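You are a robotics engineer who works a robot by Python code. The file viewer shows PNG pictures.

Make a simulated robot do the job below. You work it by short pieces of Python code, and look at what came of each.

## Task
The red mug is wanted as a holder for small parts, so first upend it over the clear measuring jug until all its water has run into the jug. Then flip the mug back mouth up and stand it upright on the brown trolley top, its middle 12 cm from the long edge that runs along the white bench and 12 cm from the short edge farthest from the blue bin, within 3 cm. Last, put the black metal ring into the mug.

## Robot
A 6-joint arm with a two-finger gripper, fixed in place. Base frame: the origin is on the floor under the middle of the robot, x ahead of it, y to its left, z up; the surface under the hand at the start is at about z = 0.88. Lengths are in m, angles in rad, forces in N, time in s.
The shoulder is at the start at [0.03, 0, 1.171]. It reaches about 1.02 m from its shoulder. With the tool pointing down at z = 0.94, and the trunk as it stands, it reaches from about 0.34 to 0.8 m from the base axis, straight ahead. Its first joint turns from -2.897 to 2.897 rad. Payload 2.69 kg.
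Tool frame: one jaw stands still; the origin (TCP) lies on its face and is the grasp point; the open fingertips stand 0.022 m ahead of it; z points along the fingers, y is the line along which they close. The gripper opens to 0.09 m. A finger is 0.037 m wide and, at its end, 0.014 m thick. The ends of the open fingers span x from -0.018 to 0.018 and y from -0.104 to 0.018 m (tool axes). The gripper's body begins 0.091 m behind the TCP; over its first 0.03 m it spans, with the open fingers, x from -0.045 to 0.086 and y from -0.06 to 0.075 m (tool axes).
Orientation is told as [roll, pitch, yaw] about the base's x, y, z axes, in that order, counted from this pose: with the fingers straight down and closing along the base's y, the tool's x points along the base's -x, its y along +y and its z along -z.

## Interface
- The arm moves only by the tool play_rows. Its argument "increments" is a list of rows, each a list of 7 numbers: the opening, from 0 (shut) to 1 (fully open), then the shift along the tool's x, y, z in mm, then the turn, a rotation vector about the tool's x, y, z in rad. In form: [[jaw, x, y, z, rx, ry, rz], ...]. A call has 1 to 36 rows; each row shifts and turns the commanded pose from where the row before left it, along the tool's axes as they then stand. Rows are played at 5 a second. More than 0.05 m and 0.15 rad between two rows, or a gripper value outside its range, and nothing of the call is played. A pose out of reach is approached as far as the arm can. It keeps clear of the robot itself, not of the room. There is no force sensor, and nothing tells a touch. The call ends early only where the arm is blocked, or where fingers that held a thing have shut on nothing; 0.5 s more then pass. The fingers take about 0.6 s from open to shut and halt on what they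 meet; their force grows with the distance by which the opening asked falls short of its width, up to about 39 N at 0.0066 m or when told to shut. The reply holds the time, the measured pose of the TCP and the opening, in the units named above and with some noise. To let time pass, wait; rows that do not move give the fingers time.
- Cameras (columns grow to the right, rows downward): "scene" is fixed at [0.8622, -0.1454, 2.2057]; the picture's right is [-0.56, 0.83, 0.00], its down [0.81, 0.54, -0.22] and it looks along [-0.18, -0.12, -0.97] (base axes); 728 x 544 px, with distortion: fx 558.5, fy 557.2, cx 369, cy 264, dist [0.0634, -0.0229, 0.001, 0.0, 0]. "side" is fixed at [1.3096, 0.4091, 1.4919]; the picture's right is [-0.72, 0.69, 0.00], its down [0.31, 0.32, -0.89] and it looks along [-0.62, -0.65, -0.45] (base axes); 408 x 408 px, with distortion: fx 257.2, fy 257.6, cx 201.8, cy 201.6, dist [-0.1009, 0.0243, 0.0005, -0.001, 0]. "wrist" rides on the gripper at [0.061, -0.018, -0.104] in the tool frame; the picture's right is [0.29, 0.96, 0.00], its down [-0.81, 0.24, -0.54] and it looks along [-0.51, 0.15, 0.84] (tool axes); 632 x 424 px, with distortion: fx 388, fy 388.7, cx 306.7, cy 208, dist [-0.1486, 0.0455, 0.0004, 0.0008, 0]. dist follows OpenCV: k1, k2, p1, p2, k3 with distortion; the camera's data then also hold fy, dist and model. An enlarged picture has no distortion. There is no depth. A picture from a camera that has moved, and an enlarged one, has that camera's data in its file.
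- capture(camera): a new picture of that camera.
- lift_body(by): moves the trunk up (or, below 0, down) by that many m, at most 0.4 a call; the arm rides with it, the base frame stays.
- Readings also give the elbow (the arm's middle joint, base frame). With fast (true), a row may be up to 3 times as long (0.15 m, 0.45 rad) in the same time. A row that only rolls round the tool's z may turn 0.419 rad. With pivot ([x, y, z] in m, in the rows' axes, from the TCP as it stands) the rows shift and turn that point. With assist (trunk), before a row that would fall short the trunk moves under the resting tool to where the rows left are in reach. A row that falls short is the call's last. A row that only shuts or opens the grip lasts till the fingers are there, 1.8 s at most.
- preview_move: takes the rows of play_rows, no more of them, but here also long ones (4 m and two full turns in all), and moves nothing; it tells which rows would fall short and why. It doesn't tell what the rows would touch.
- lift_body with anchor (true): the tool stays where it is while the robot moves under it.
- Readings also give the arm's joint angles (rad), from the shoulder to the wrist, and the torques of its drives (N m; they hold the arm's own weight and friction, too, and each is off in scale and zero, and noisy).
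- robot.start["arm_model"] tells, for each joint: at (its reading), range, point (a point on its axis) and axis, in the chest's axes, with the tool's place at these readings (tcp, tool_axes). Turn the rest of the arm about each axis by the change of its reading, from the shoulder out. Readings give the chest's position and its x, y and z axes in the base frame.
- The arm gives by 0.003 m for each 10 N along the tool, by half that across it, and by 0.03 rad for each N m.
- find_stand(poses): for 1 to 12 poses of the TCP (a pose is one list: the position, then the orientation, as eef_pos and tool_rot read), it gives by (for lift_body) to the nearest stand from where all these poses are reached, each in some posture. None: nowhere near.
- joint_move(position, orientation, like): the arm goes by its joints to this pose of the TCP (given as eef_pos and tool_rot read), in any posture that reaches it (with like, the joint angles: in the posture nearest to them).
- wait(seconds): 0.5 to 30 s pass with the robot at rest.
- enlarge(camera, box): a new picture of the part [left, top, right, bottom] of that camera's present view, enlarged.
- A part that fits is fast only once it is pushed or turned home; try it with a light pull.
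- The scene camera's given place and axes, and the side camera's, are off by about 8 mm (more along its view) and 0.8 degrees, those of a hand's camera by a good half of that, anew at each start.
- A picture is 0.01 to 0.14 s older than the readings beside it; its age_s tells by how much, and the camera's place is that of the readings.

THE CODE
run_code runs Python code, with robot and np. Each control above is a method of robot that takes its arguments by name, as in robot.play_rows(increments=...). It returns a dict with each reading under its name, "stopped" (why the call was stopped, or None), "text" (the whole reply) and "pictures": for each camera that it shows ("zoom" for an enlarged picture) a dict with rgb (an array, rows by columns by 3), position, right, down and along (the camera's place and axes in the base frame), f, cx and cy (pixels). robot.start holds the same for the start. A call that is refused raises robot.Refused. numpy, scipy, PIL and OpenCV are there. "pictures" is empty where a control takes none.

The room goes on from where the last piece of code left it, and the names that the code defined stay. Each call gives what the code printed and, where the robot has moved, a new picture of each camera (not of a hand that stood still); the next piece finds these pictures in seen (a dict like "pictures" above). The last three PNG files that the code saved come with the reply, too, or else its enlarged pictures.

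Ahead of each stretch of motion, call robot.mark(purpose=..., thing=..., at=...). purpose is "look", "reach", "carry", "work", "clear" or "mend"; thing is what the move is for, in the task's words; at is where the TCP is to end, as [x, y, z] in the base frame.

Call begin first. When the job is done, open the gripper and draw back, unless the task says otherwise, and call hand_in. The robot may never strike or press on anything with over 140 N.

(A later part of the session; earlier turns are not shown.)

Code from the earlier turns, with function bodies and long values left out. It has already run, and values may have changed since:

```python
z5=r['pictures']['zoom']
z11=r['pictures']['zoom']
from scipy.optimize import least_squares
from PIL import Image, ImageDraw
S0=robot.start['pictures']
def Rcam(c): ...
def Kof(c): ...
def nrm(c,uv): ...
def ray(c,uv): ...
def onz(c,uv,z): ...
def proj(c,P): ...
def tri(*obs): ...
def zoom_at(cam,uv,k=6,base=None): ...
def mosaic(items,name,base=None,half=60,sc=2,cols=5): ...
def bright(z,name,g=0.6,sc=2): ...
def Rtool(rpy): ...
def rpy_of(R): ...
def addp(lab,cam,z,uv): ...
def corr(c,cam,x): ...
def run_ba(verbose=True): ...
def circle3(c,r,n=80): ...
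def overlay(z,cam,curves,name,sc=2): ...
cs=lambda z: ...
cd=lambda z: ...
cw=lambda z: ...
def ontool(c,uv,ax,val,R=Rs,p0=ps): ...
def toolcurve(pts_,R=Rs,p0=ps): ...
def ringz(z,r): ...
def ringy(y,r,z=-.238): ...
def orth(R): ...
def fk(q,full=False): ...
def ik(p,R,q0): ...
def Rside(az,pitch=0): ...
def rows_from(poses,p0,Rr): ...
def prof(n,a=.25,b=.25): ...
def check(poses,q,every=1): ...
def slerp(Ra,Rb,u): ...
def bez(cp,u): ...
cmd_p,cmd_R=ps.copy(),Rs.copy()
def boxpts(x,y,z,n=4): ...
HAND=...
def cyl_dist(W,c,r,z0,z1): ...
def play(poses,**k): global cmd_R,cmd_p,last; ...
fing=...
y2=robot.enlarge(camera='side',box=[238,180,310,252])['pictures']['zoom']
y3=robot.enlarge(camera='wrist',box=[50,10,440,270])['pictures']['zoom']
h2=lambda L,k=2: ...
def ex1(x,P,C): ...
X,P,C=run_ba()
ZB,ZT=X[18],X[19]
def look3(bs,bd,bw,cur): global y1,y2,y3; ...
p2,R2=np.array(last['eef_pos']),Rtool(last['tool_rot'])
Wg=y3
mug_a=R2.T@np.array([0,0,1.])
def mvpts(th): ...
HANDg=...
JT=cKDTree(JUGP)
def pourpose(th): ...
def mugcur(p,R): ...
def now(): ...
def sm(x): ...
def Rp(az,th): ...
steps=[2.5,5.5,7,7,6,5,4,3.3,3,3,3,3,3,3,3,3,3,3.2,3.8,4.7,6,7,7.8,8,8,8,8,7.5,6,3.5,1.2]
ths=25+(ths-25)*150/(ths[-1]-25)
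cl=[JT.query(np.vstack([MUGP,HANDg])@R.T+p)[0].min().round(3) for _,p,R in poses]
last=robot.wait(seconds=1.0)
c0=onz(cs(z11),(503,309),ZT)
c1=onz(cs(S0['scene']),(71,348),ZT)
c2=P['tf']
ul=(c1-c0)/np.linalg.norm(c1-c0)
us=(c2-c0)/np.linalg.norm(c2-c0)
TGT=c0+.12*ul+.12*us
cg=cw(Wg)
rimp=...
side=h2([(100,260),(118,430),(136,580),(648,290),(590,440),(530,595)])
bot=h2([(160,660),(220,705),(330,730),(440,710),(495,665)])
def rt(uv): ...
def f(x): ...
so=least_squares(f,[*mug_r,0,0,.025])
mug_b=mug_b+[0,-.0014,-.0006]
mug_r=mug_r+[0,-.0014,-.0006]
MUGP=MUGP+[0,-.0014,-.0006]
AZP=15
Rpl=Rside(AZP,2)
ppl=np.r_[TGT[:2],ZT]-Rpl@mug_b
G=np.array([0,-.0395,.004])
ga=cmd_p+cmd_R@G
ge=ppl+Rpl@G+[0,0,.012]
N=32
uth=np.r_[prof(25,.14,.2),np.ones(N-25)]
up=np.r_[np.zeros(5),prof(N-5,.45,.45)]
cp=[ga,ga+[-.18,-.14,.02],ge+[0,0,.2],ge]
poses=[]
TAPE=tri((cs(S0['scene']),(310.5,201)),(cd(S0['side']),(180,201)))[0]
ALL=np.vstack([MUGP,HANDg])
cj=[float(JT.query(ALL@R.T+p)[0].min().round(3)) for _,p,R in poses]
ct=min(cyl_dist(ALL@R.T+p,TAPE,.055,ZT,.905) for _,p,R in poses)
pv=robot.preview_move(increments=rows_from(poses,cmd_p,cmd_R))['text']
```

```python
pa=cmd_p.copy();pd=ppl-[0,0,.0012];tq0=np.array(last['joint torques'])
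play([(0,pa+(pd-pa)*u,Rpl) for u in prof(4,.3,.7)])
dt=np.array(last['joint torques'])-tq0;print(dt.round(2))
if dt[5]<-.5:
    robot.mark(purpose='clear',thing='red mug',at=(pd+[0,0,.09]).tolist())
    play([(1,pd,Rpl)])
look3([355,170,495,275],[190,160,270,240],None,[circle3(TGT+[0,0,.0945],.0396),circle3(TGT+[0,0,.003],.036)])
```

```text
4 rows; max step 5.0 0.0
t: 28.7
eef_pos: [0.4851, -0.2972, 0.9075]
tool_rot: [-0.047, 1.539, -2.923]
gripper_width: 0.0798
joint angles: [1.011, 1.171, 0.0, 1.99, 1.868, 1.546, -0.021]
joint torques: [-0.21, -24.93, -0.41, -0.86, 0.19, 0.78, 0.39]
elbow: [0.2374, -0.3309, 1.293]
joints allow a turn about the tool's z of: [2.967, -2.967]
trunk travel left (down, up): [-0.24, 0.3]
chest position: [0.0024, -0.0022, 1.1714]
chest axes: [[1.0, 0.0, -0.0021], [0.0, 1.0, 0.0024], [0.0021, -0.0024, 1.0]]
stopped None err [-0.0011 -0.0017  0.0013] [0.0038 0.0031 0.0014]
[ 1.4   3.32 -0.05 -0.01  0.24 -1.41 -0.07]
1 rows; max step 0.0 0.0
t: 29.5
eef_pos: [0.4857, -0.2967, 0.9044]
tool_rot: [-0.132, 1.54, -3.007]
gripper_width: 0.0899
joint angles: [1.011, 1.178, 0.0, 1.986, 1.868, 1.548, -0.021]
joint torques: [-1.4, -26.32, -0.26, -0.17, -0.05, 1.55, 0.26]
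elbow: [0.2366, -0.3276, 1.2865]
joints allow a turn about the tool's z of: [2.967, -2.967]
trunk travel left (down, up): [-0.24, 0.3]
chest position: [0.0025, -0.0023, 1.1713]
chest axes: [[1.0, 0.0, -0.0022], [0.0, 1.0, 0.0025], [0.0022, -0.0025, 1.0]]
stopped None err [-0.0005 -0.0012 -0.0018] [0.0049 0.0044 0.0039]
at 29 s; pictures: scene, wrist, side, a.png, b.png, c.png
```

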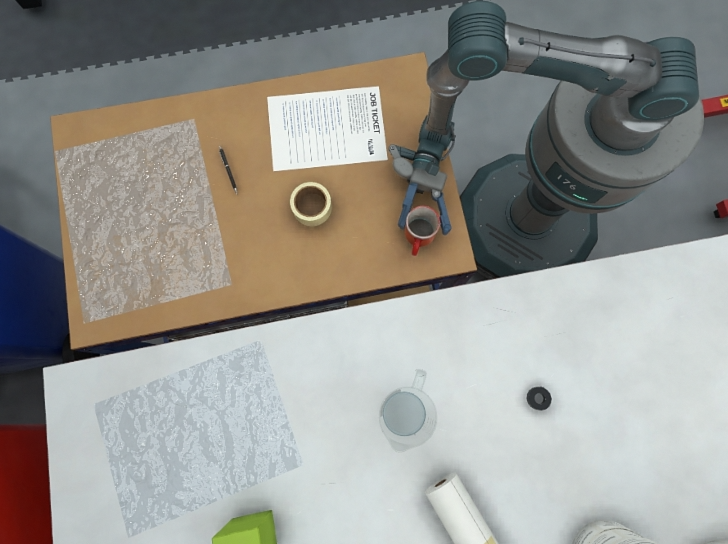

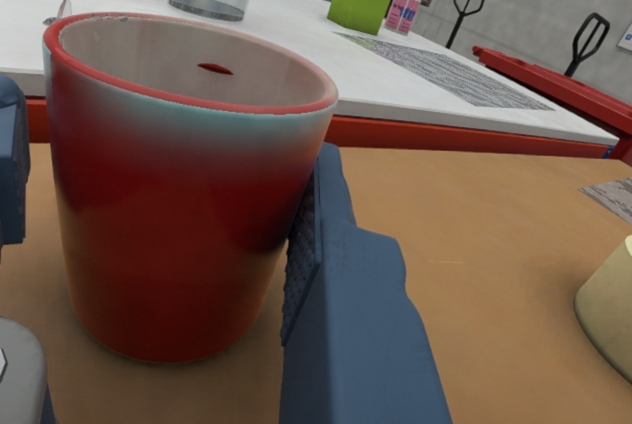

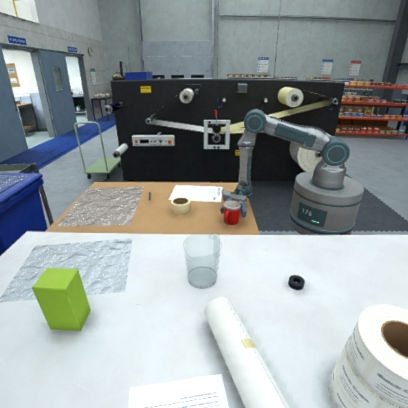

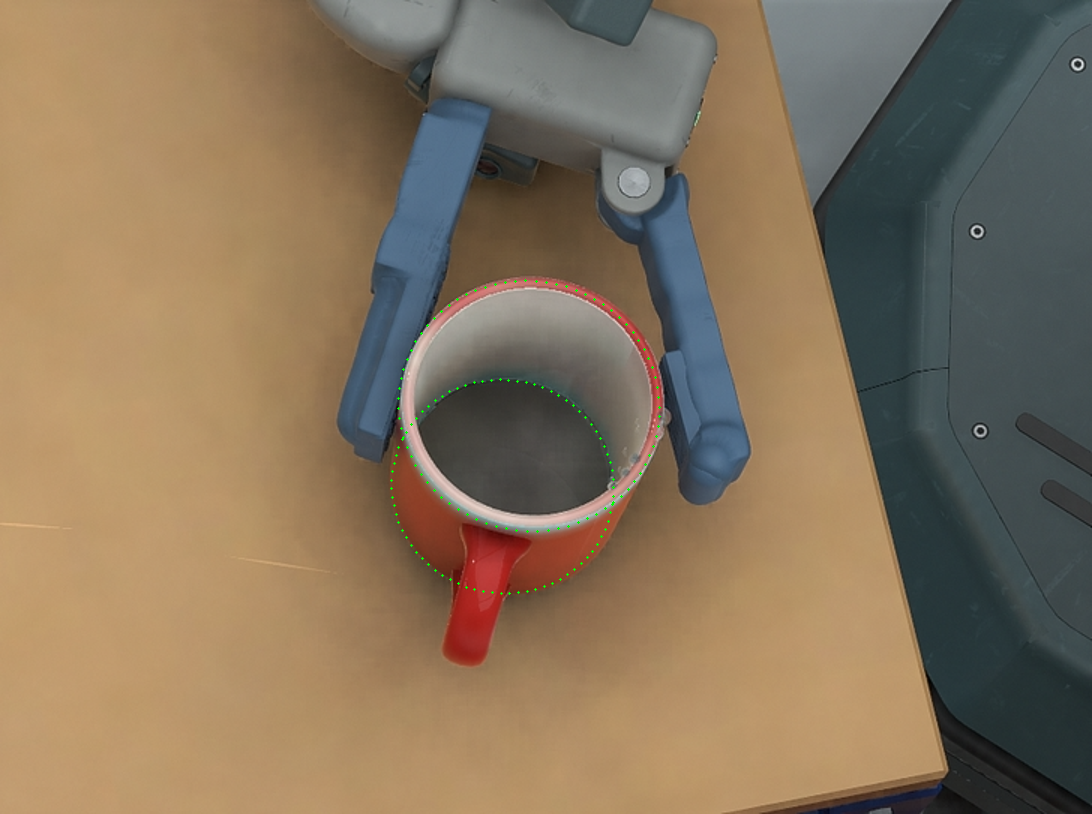

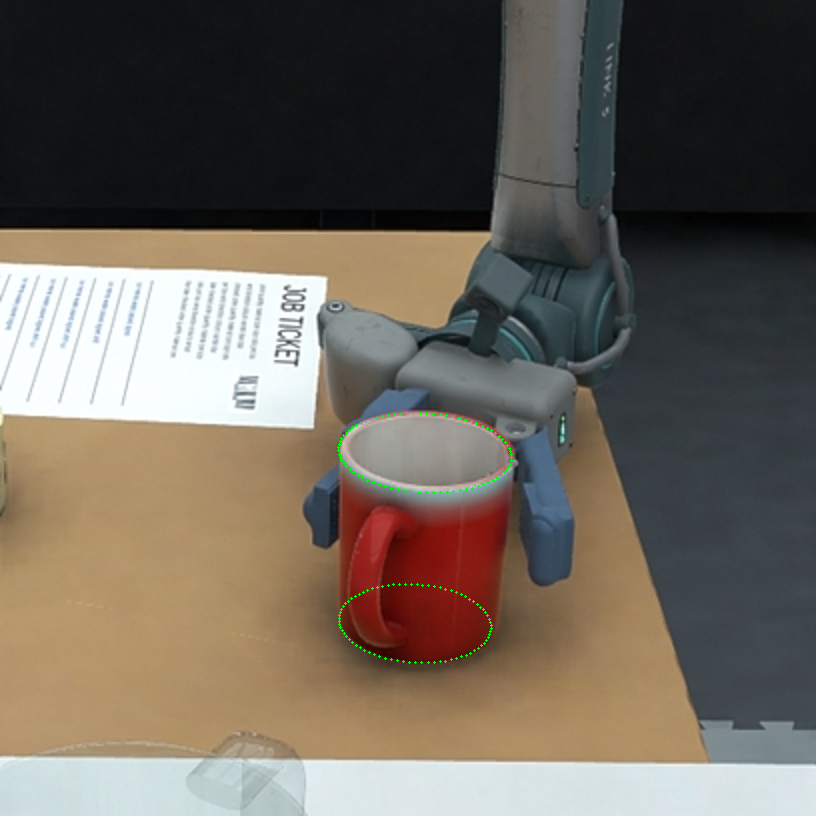

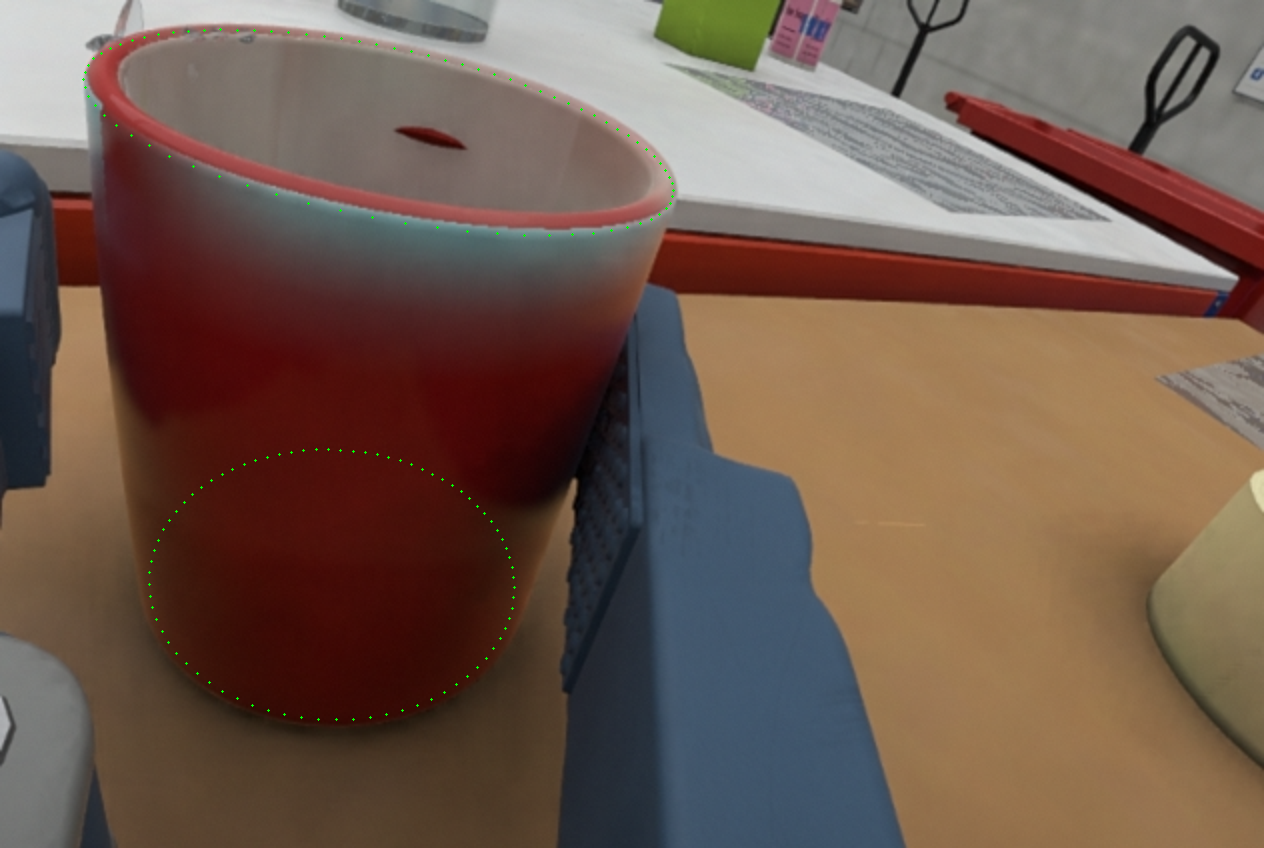

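```python
RING=P['ring'].copy()
vs=[onz(cs(z5),uv,RING[2])-RING for uv in [(448,276),(374,363),(359,195),(405,355),(440,244),(391,200)]]
print([(round(float(np.degrees(np.arctan2(v[1],v[0]))%22.5),1),round(float(np.linalg.norm(v)),4)) for v in vs])
sv=onz(cs(z5),(383,190),ZB+.0095)-RING;print('screw',np.degrees(np.arctan2(sv[1],sv[0]))%360,np.linalg.norm(sv[:2]))
def Rdown(az):
    a=np.radians(az);x=np.array([np.cos(a),np.sin(a),0]);z=np.array([0,0,-1.]);return np.c_[x,np.cross(z,x),z]
Rr=Rdown(58);pr=np.r_[RING[:2],ZB+.0245]+Rr[:,1]*.026
ph=pr+Rr[:,1]*.006+[0,0,.04]
pa=cmd_p.copy();pb=pa-Rpl[:,2]*.03+Rpl[:,1]*.006+[0,0,.085]
clear=[(1,bez([pa,pa-Rpl[:,2]*.025+Rpl[:,1]*.008+[0,0,.01],pb],u),Rpl) for u in prof(5,.5,.25)]
cp=[pb,pb+[.015,.05,.09],ph+[-.02,-.05,.17],ph]
reach=[(1-.22*sm((u-.3)/.4),bez(cp,u),slerp(Rpl,Rr,min(1,u/.97))) for u in prof(20,.25,.35)]
reach=[(1 if i<7 else .78,p,R) for i,(j,p,R) in enumerate(reach)]
cm=[float(cyl_dist(HAND@R.T+p,TGT,.0392,ZT,ZT+.0955).round(3)) for _,p,R in clear+reach];print('mug',cm)
cj=[float(JT.query(HAND@R.T+p)[0].min().round(3)) for _,p,R in reach];print('jug',min(cj))
q=check(clear+reach,np.array(last['joint angles']),3)
pv=robot.preview_move(increments=rows_from(clear+reach,cmd_p,cmd_R))['text'];print(pv)
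if min(cj)>.04 and min(cm[5:])>.015 and min(cm)>=0 and 'every row' in pv:
    robot.mark(purpose='clear',thing='red mug',at=pb.tolist())
    play(clear)
    robot.mark(purpose='reach',thing='black metal ring',at=pr.tolist())
    play(reach)
    look3([470,340,610,445],[260,230,340,310],None,[circle3(RING,.0256),circle3([*RING[:2],ZB],.0256),toolcurve(fing,*now()[::-1])])
```

```text
[(13.0, 0.0257), (13.1, 0.0257), (12.7, 0.0255), (13.4, 0.0256), (12.6, 0.0261), (12.6, 0.0258)]
screw 193.87304034833045 0.028836452202837988
mug [0.002, 0.005, 0.007, 0.011, 0.029, 0.031, 0.037, 0.047, 0.058, 0.069, 0.081, 0.102, 0.13, 0.162, 0.187, 0.218, 0.252, 0.288, 0.321, 0.35, 0.373, 0.389, 0.398, 0.4, 0.4]
jug 0.105
0 1 [ 0.483 -0.298  0.908] z [ 0.97  0.26 -0.03] q [ 1.01  1.17  1.98  1.87  1.54 -0.01] wr [ 0.253 -0.359  0.917] 
3 1 [ 0.461 -0.309  0.971] z [ 0.97  0.26 -0.03] q [1.07 1.01 2.08 1.81 1.53 0.05] wr [ 0.231 -0.37   0.979] 
6 1 [ 0.461 -0.302  1.002] z [ 0.96  0.28 -0.09] q [1.06 0.9  2.14 1.78 1.45 0.08] wr [ 0.234 -0.368  1.025] 
9 1 [ 0.488 -0.243  1.039] z [ 0.88  0.34 -0.34] q [0.91 0.64 2.24 1.76 1.16 0.17] wr [ 0.279 -0.324  1.12 ] 
12 0.78 [ 0.542 -0.137  1.063] z [ 0.72  0.34 -0.6 ] q [0.57 0.42 2.25 1.72 0.76 0.4 ] wr [ 0.371 -0.219  1.207] 
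15 0.78 [ 0.604 -0.016  1.062] z [ 0.5   0.29 -0.82] q [0.18 0.41 2.06 1.17 0.42 1.15] wr [ 0.484 -0.083  1.256] 
18 0.78 [0.66  0.093 1.03 ] z [ 0.25  0.17 -0.95] q [-0.09  0.62  1.68  0.26  0.58  2.14] wr [0.599 0.054 1.257] 
21 0.78 [0.69  0.154 0.975] z [ 0.04  0.03 -1.  ] q [-0.22  0.89  1.3   0.03  0.91  2.36] wr [0.68  0.147 1.212] 
24 0.78 [0.696 0.167 0.945] z [ 0.  0. -1.] q [-0.25  0.97  1.21 -0.    0.96  2.37] wr [0.696 0.167 1.183] 
25 rows; max step 45.9 0.11
every row is in reach
5 rows; max step 31.6 0.0
t: 30.8
eef_pos: [0.457, -0.3107, 0.9927]
tool_rot: [0.065, 1.534, -2.816]
gripper_width: 0.0899
joint angles: [1.082, 0.955, 0.0, 2.121, 1.794, 1.522, 0.059]
joint torques: [-1.05, -24.37, -0.26, -2.07, 0.03, 1.59, 0.33]
elbow: [0.195, -0.3138, 1.3719]
joints allow a turn about the tool's z of: [2.793, -2.967]
trunk travel left (down, up): [-0.24, 0.3]
chest position: [0.0027, -0.0024, 1.1706]
chest axes: [[1.0, 0.0, -0.0018], [0.0, 1.0, 0.0022], [0.0018, -0.0022, 1.0]]
stopped None err [-0.0018 -0.0017  0.0005] [-0.0012 -0.0018 -0.0023]
20 rows; max step 45.9 0.11
t: 35.9
eef_pos: [0.6952, 0.1662, 0.9458]
tool_rot: [-0.001, -0.002, -2.126]
gripper_width: 0.0699
joint angles: [-0.244, 0.955, 0.0, 1.239, 0.0, 0.946, 2.37]
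joint torques: [-1.49, -31.93, -0.33, -8.37, 0.05, -0.17, 0.29]
elbow: [0.3745, 0.0883, 1.3712]
joints allow a turn about the tool's z of: [0.524, -5.236]
trunk travel left (down, up): [-0.24, 0.3]
chest position: [0.0036, 0.0003, 1.1709]
chest axes: [[1.0, 0.0, -0.0039], [0.0, 1.0, -0.0008], [0.0039, 0.0008, 1.0]]
stopped None err [-0.0008 -0.0011  0.0006] [ 0.001  -0.002  -0.0033]
at 36 s; pictures: scene, wrist, side, a.png, b.png, c.png
```

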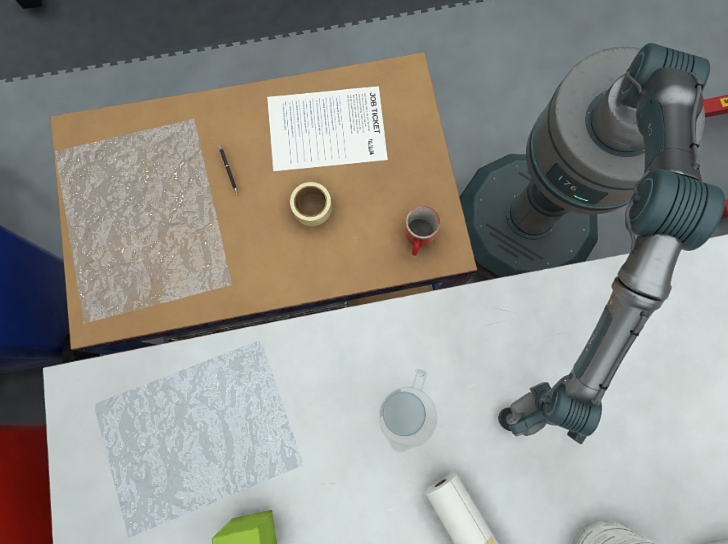

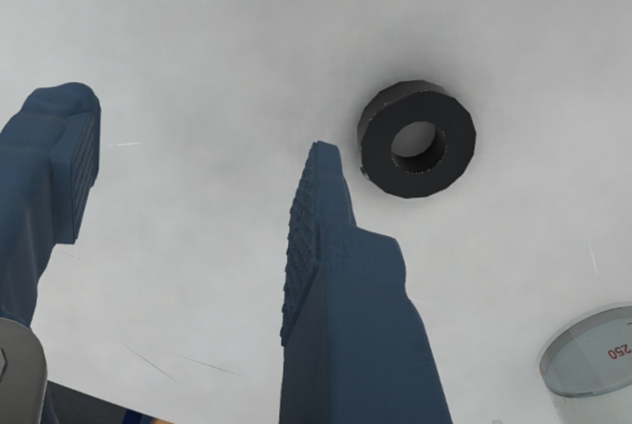

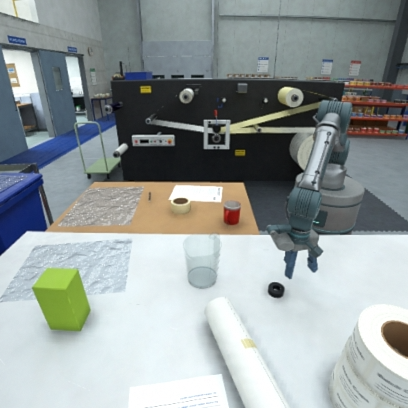

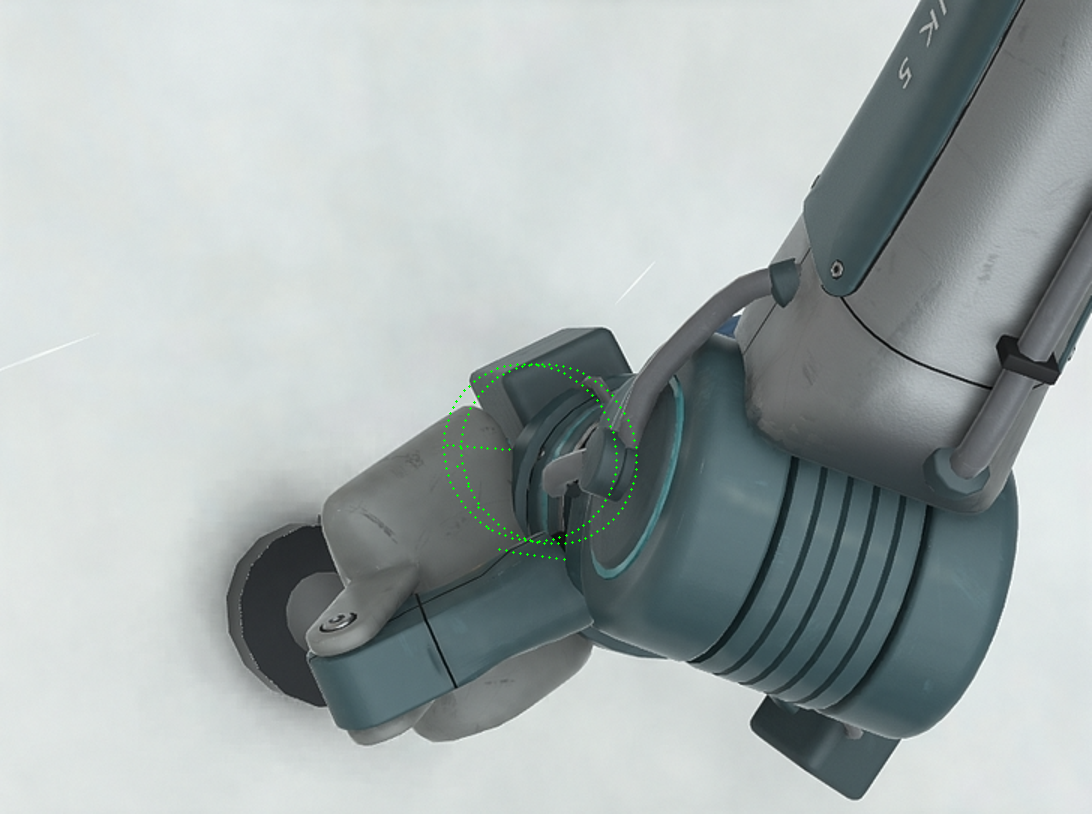

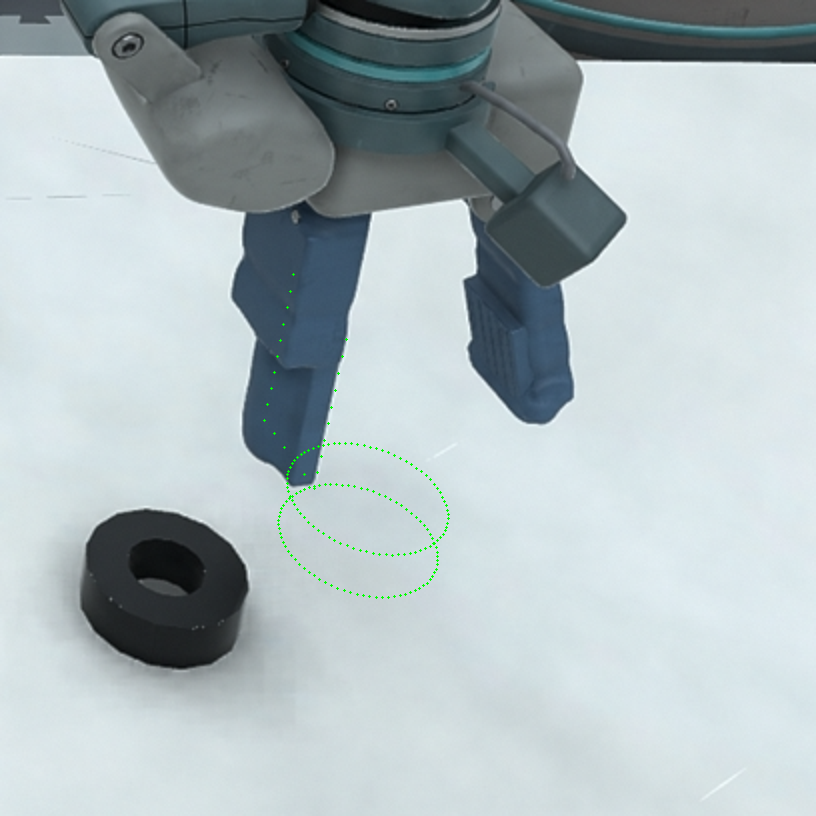

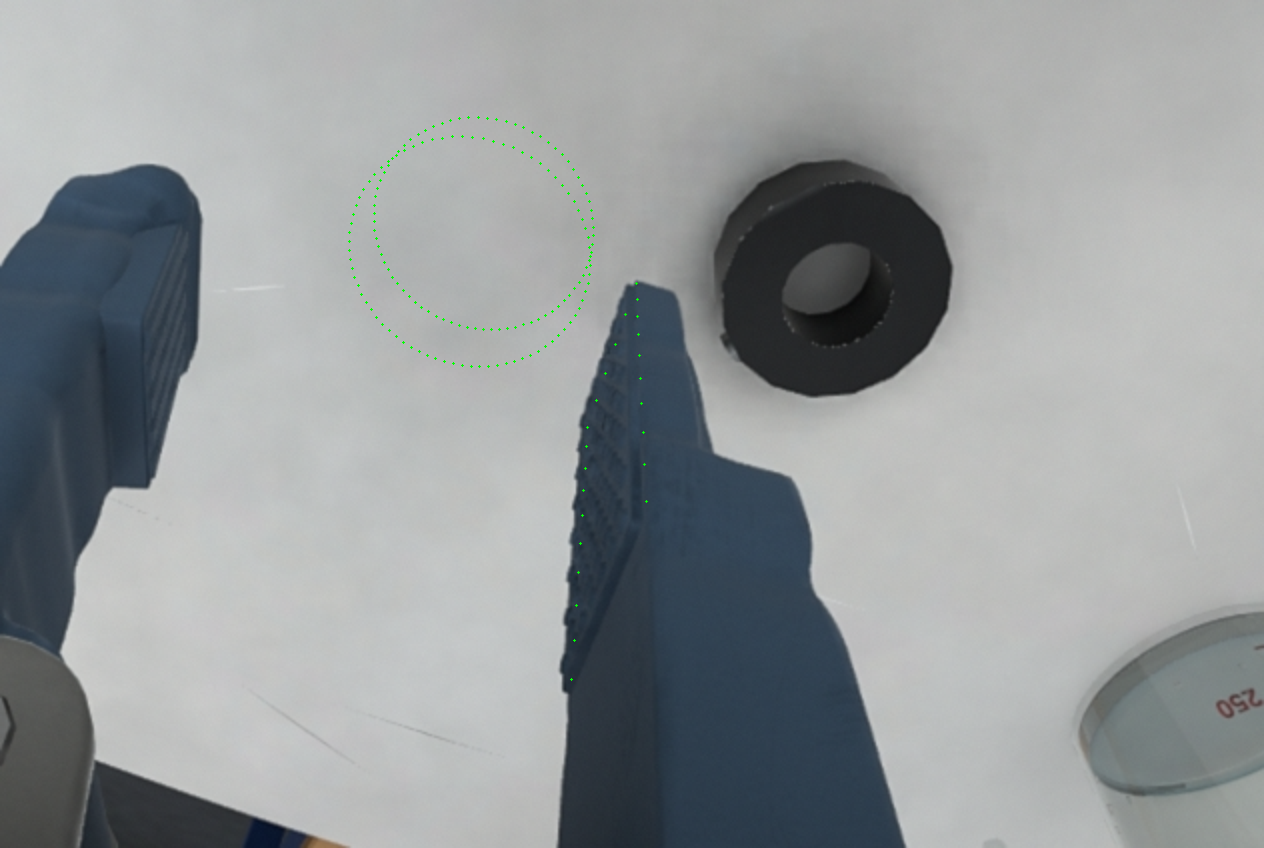

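```python
wa=y3
print('ring',tri((cd(y2),h2([(166,567)])[0]),(cw(wa),h2([(837,291)])[0])))
top=h2([(952,268),(945,308),(925,345),(895,375),(856,394),(812,396),(770,385),(738,357),(722,285),(740,243),(812,187),(850,182),(890,187),(941,230)])
Q=np.array([onz(cw(wa),uv,RING[2]) for uv in top])
so=least_squares(lambda x:np.linalg.norm(Q[:,:2]-x[:2],axis=1)-x[2],[.73,.14,.025]);print(so.x.round(4),(so.fun*1000).round(1),'moved',so.x[:2]-RING[:2])
print('vertex az',(np.degrees(np.arctan2(Q[:,1]-so.x[1],Q[:,0]-so.x[0]))%22.5).round(1))
RING2=np.r_[so.x[:2],RING[2]]
sv=onz(cw(wa),h2([(726,347)])[0],ZB+.0095)-RING2;print('screw',np.degrees(np.arctan2(sv[1],sv[0]))%360,np.linalg.norm(sv[:2]))
import time; time.sleep(1)
cur=[circle3(RING2,.0256),circle3([*RING2[:2],ZB],.0256)]
ya=robot.enlarge(camera='wrist',box=[300,60,540,220])['pictures']['zoom'];overlay(ya,'wrist',cur,'a.png',1.5)
yb=robot.enlarge(camera='side',box=[250,240,325,315])['pictures']['zoom'];overlay(yb,'side',cur,'b.png',2)
sc=robot.capture(camera='scene')['pictures']['scene']
Image.fromarray(sc['rgb']//2+S0['scene']['rgb']//2).resize((1456,1088),Image.BICUBIC).save('c.png')
```

```text
ring (array([0.7434, 0.1548, 0.8975]), [0.0015, 0.0015])
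[0.7428 0.1561 0.0252] [ 0.1 -0.4 -0.4  0.1  0.4 -0.2  0.1 -0.   0.  -0.2  0.  -0.2  0.2  0.2] moved [ 0.07390883 -0.02815228]
vertex az [ 1.5  2.4  2.7  3.2  3.5  2.4  0.8 21.2  2.1  1.9  4.4  9.2 12.5  0.2]
screw 203.30311949185827 0.027806881147255023
at 36 s; pictures: a.png, b.png, c.png
```

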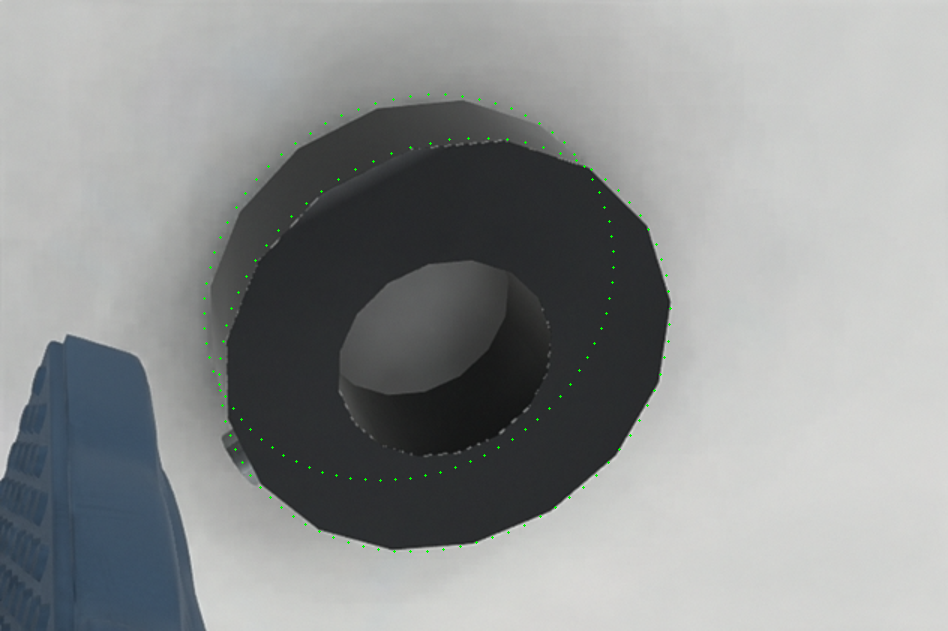

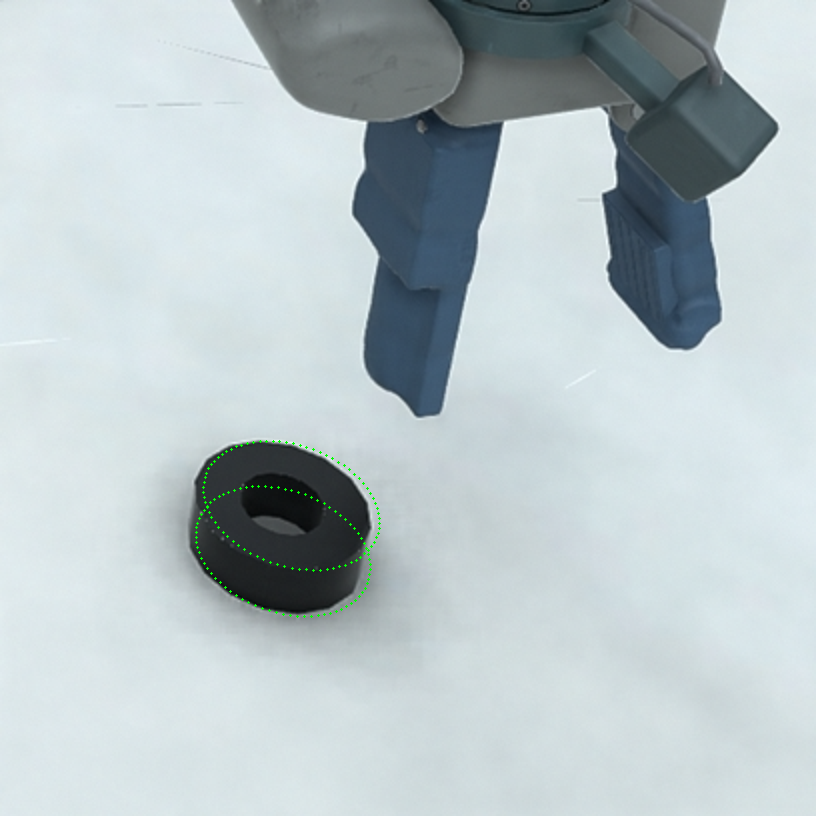

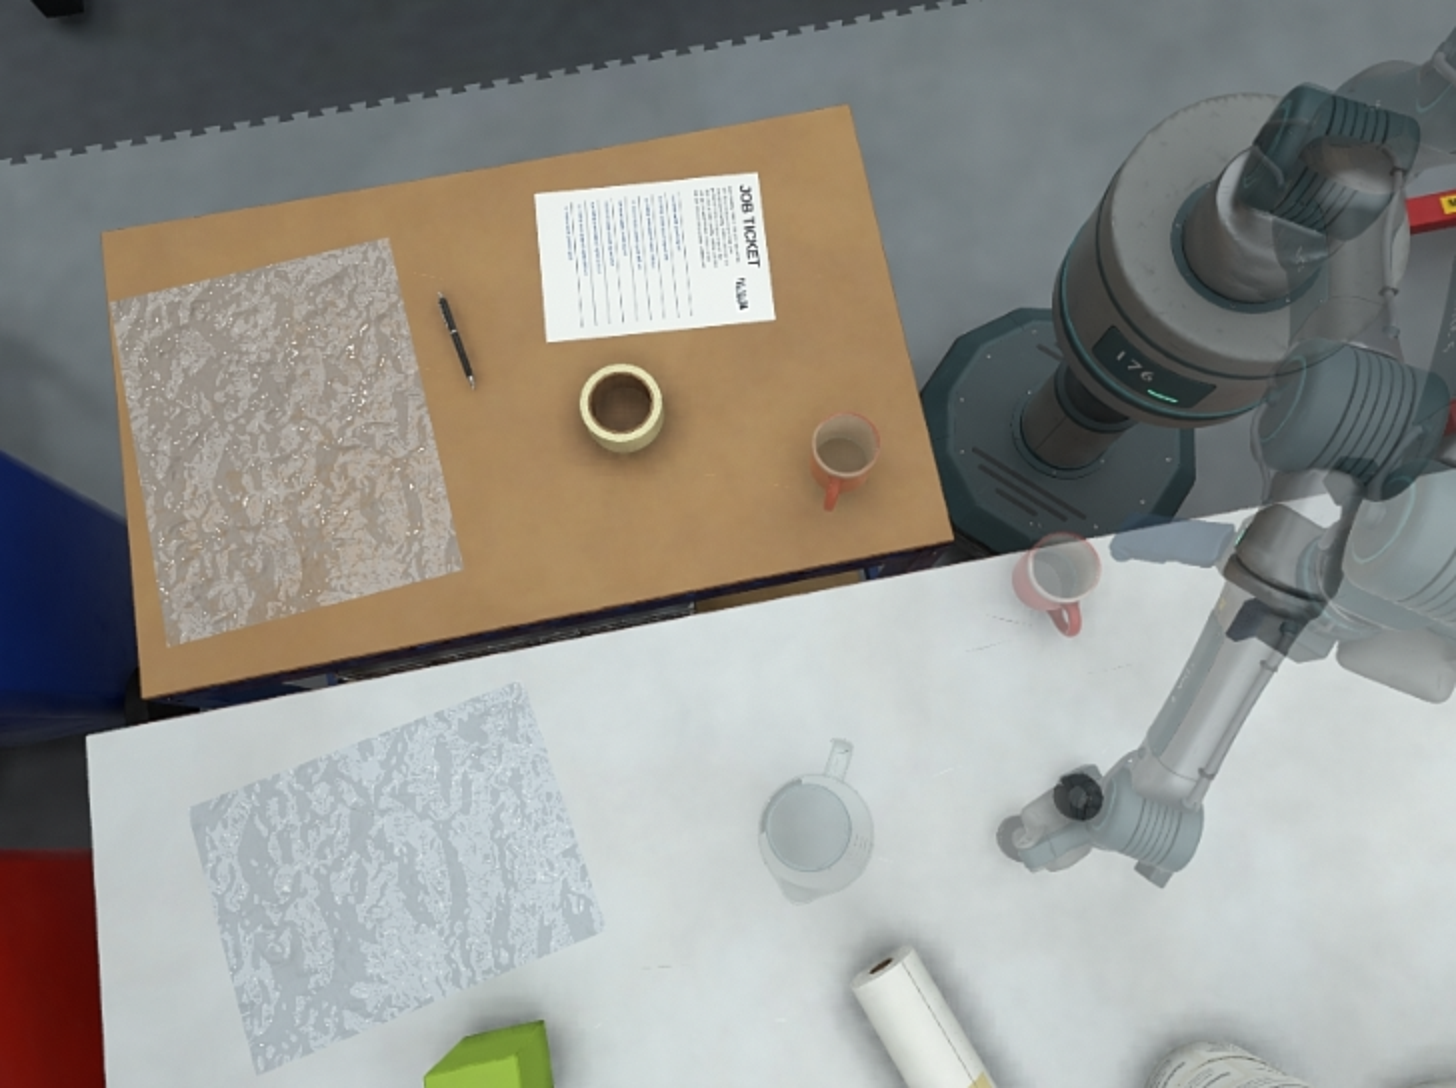

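```python
RING2=np.array([.7431,.1555,RING[2]])
Rr=Rdown(58.5);pr=np.r_[RING2[:2],ZB+.0245]+Rr[:,1]*.0268
pa,Ra=cmd_p.copy(),cmd_R.copy();ph2=pr+Rr[:,1]*.008+[0,0,.042]
cp=[pa,ph2-Rr[:,1]*.01+[0,0,.002],ph2+Rr[:,1]*.008,pr]
poses=[(.78,bez(cp,u),slerp(Ra,Rr,u)) for u in prof(10,.5,.35)]
HANDr=np.vstack([boxpts((-.018,.018),(0,.018),(-.025,.022),5),mvpts(.26),HANDg[248:]])
print('ring',[float(cyl_dist(HANDr@R.T+p,RING2,.0254,ZB,.8995).round(4)) for _,p,R in poses])
cj=min(JT.query(HANDr@R.T+p)[0].min() for _,p,R in poses);print('jug',cj)
q=check(poses,np.array(last['joint angles']),1)
pv=robot.preview_move(increments=rows_from(poses,cmd_p,cmd_R))['text'];print(pv)
if cj>.02 and 'every row' in pv:
    robot.mark(purpose='reach',thing='black metal ring',at=pr.tolist())
    play(poses)
    look3([440,360,580,465],[245,240,320,315],None,[circle3(RING2,.0254),circle3([*RING2[:2],ZB],.0254)])
```

```text
ring [0.0239, 0.0246, 0.0251, 0.0246, 0.022, 0.0171, 0.0106, 0.0057, 0.0028, 0.0014]
jug 0.038778496326270756
0 0.78 [0.701 0.166 0.945] z [ 0.  0. -1.] q [-0.24  0.98  1.19 -0.    0.97  2.37] wr [0.701 0.166 1.183] 
1 0.78 [0.713 0.161 0.946] z [ 0.  0. -1.] q [-0.23  1.01  1.12 -0.    1.    2.36] wr [0.713 0.161 1.184] 
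2 0.78 [0.729 0.155 0.947] z [ 0.  0. -1.] q [-0.22  1.05  1.04 -0.    1.05  2.34] wr [0.729 0.155 1.185] 
3 0.78 [0.746 0.148 0.946] z [ 0.  0. -1.] q [-0.2   1.1   0.94 -0.    1.1   2.33] wr [0.746 0.148 1.184] 
4 0.78 [0.759 0.143 0.944] z [ 0.  0. -1.] q [-0.19  1.15  0.85 -0.    1.14  2.32] wr [0.759 0.143 1.182] 
5 0.78 [0.767 0.14  0.938] z [ 0.  0. -1.] q [-0.19  1.19  0.79 -0.    1.17  2.31] wr [0.767 0.14  1.176] 
6 0.78 [0.77  0.139 0.93 ] z [ 0.  0. -1.] q [-0.18  1.21  0.76 -0.    1.17  2.31] wr [0.77  0.138 1.168] 
7 0.78 [0.77  0.139 0.919] z [ 0.  0. -1.] q [-0.19  1.22  0.76 -0.    1.15  2.31] wr [0.77  0.139 1.157] 
8 0.78 [0.767 0.141 0.909] z [ 0. -0. -1.] q [-0.19  1.23  0.78 -0.    1.13  2.31] wr [0.767 0.141 1.147] 
9 0.78 [0.766 0.141 0.905] z [ 0. -0. -1.] q [-0.19  1.23  0.79 -0.    1.12  2.31] wr [0.766 0.141 1.143] 
10 rows; max step 17.8 0.001
every row is in reach
10 rows; max step 17.8 0.001
t: 38.3
eef_pos: [0.7655, 0.1389, 0.9058]
tool_rot: [-0.001, -0.002, -2.126]
gripper_width: 0.0699
joint angles: [-0.188, 1.199, 0.0, 0.841, 0.0, 1.1, 2.314]
joint torques: [-1.96, -34.77, -0.45, -8.71, 0.13, -0.03, 0.25]
elbow: [0.4158, 0.0735, 1.2808]
joints allow a turn about the tool's z of: [0.698, -5.236]
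trunk travel left (down, up): [-0.24, 0.3]
chest position: [0.005, 0.0013, 1.1705]
chest axes: [[1.0, -0.0001, -0.0044], [0.0, 1.0, -0.0007], [0.0044, 0.0007, 1.0]]
stopped None err [-0.0005 -0.0026  0.0006] [ 0.001  -0.002   0.0054]
at 38 s; pictures: scene, wrist, side, a.png, b.png, c.png
```

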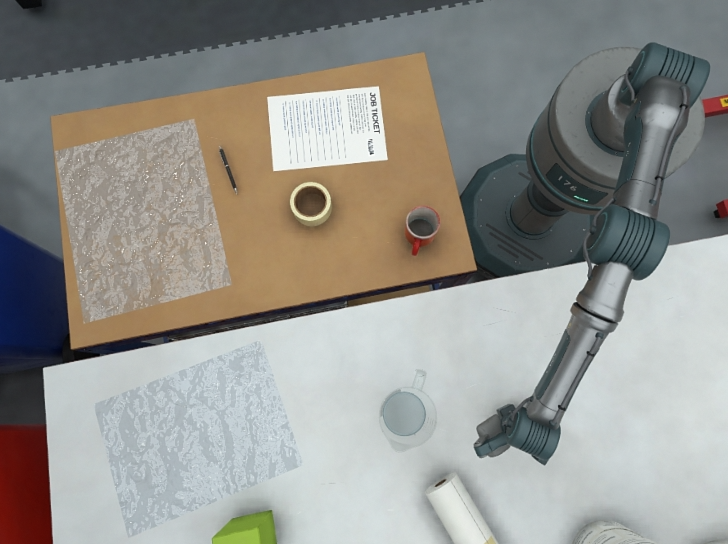

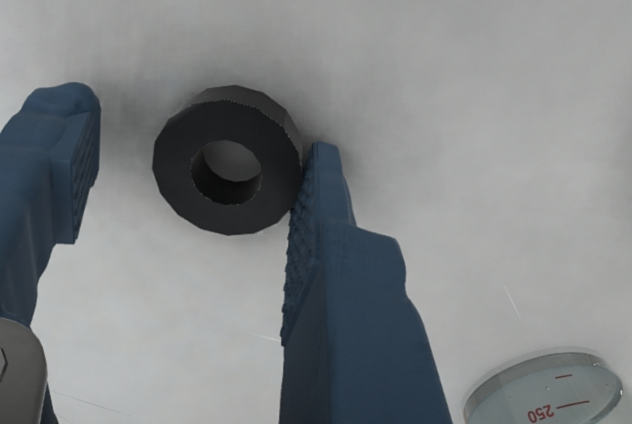

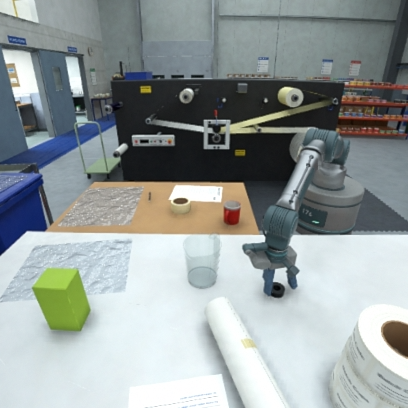

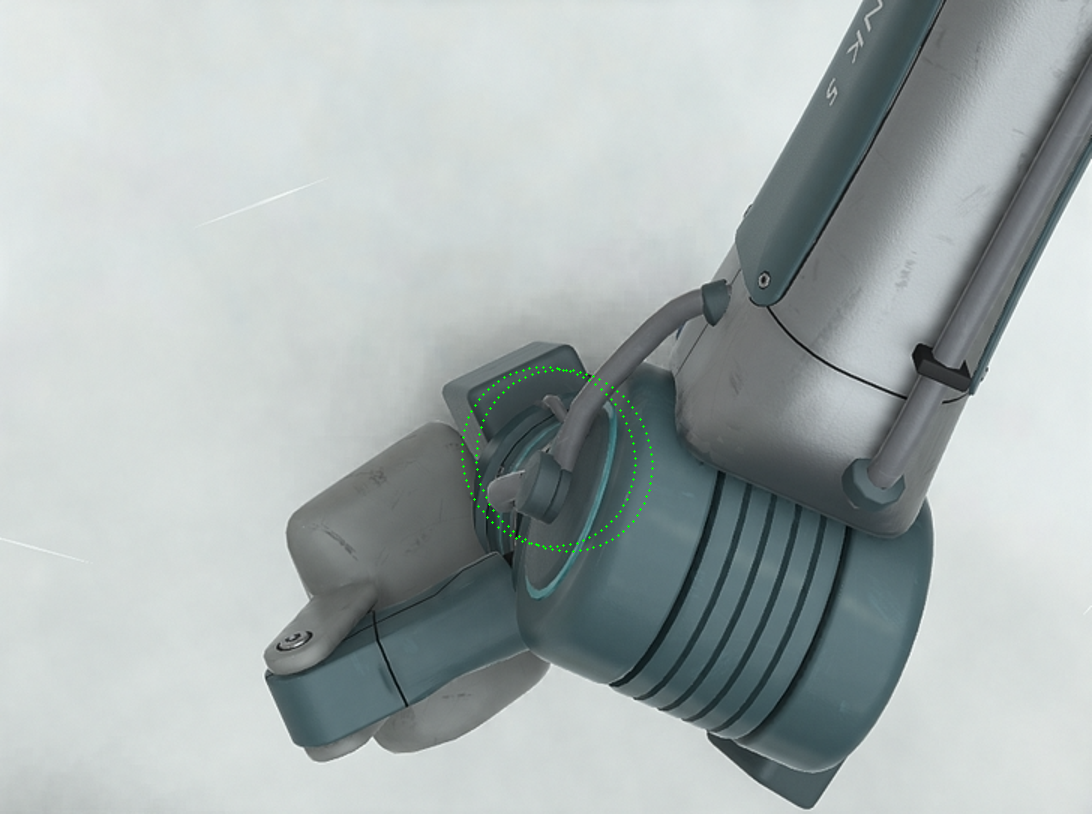

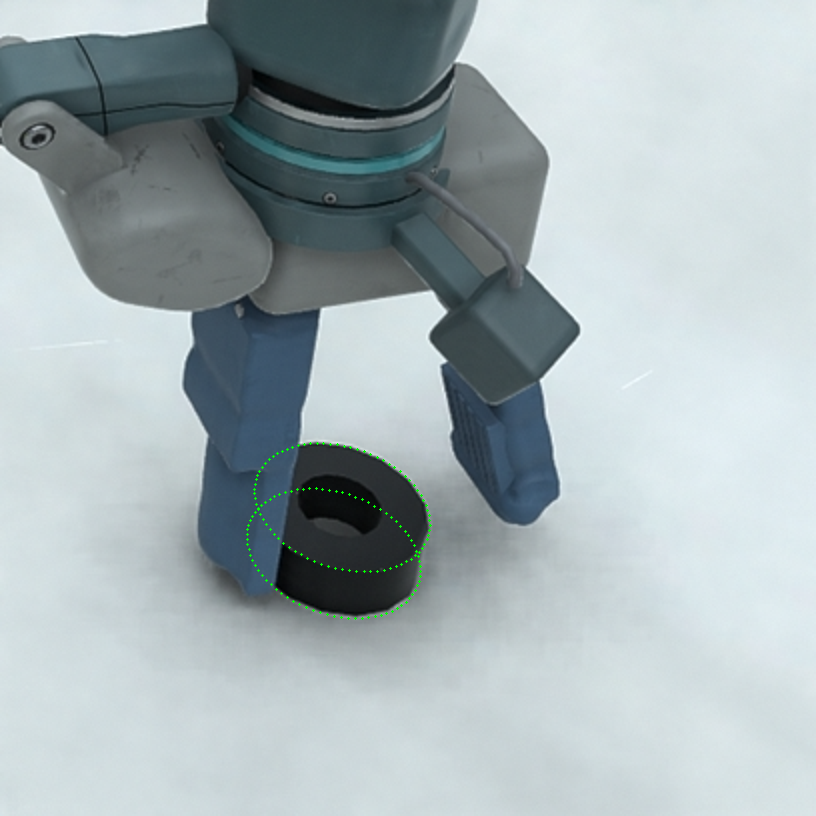

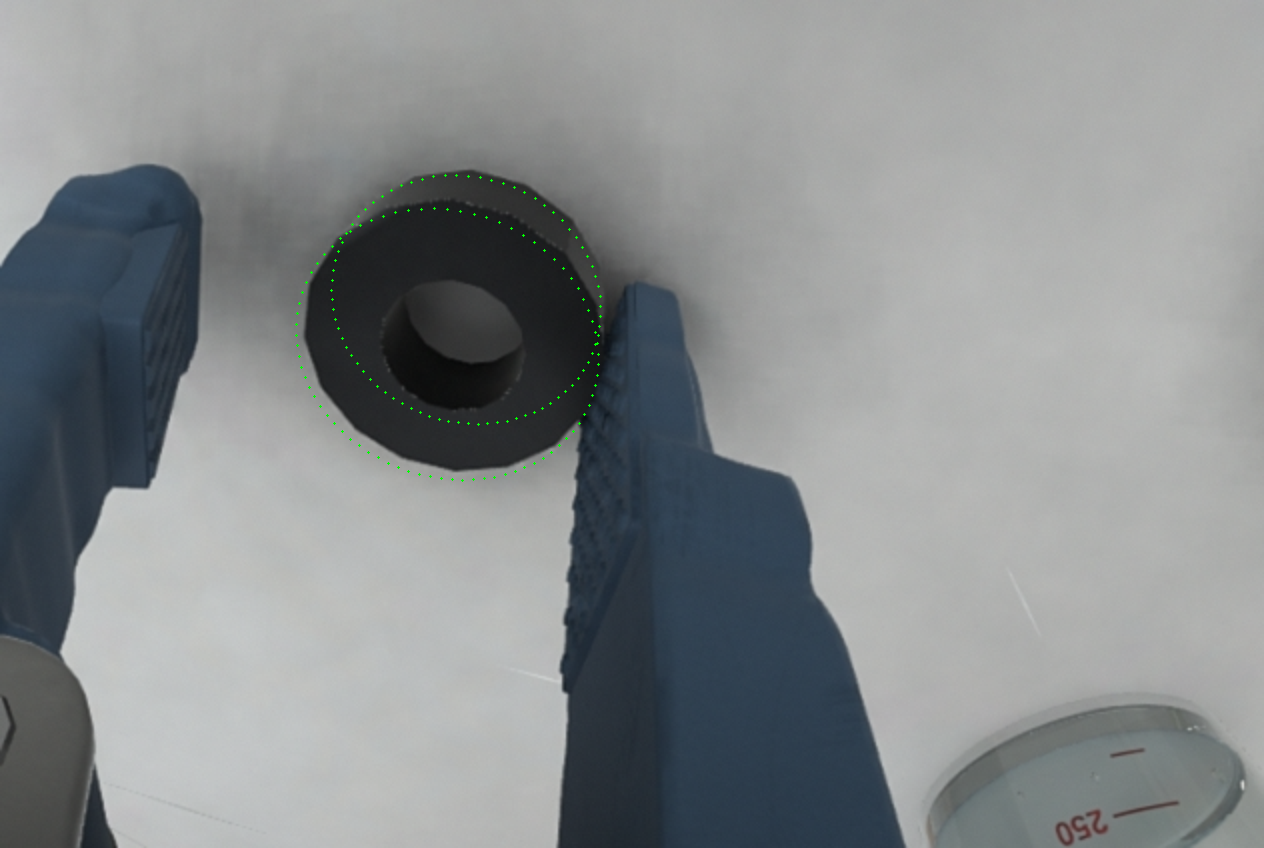

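```python
play([(0,cmd_p.copy(),cmd_R.copy())])
p3,R3=now();tq3=np.array(last['joint torques'])
look3([360,180,490,278],[245,240,320,315],[40,50,400,290],[circle3(RING2,.0254),circle3(TGT+[0,0,.0945],.0396),circle3(TGT+[0,0,.003],.036)])
Wr=y3
```

```text
1 rows; max step 0.0 0.0
t: 39.4
eef_pos: [0.7656, 0.1388, 0.9062]
tool_rot: [-0.002, 0.002, -2.121]
gripper_width: 0.0506
joint angles: [-0.187, 1.199, 0.0, 0.841, 0.003, 1.1, 2.304]
joint torques: [-1.16, -33.49, -0.39, -8.72, -0.26, 0.02, 0.3]
elbow: [0.4158, 0.0735, 1.2808]
joints allow a turn about the tool's z of: [0.698, -5.236]
trunk travel left (down, up): [-0.24, 0.3]
chest position: [0.0049, 0.0013, 1.1705]
chest axes: [[1.0, 0.0, -0.0043], [0.0, 1.0, -0.0008], [0.0043, 0.0008, 1.0]]
stopped None err [-0.0004 -0.0027  0.001 ] [0.002  0.002  0.0004]
at 39 s; pictures: scene, wrist, side, a.png, b.png, c.png
```

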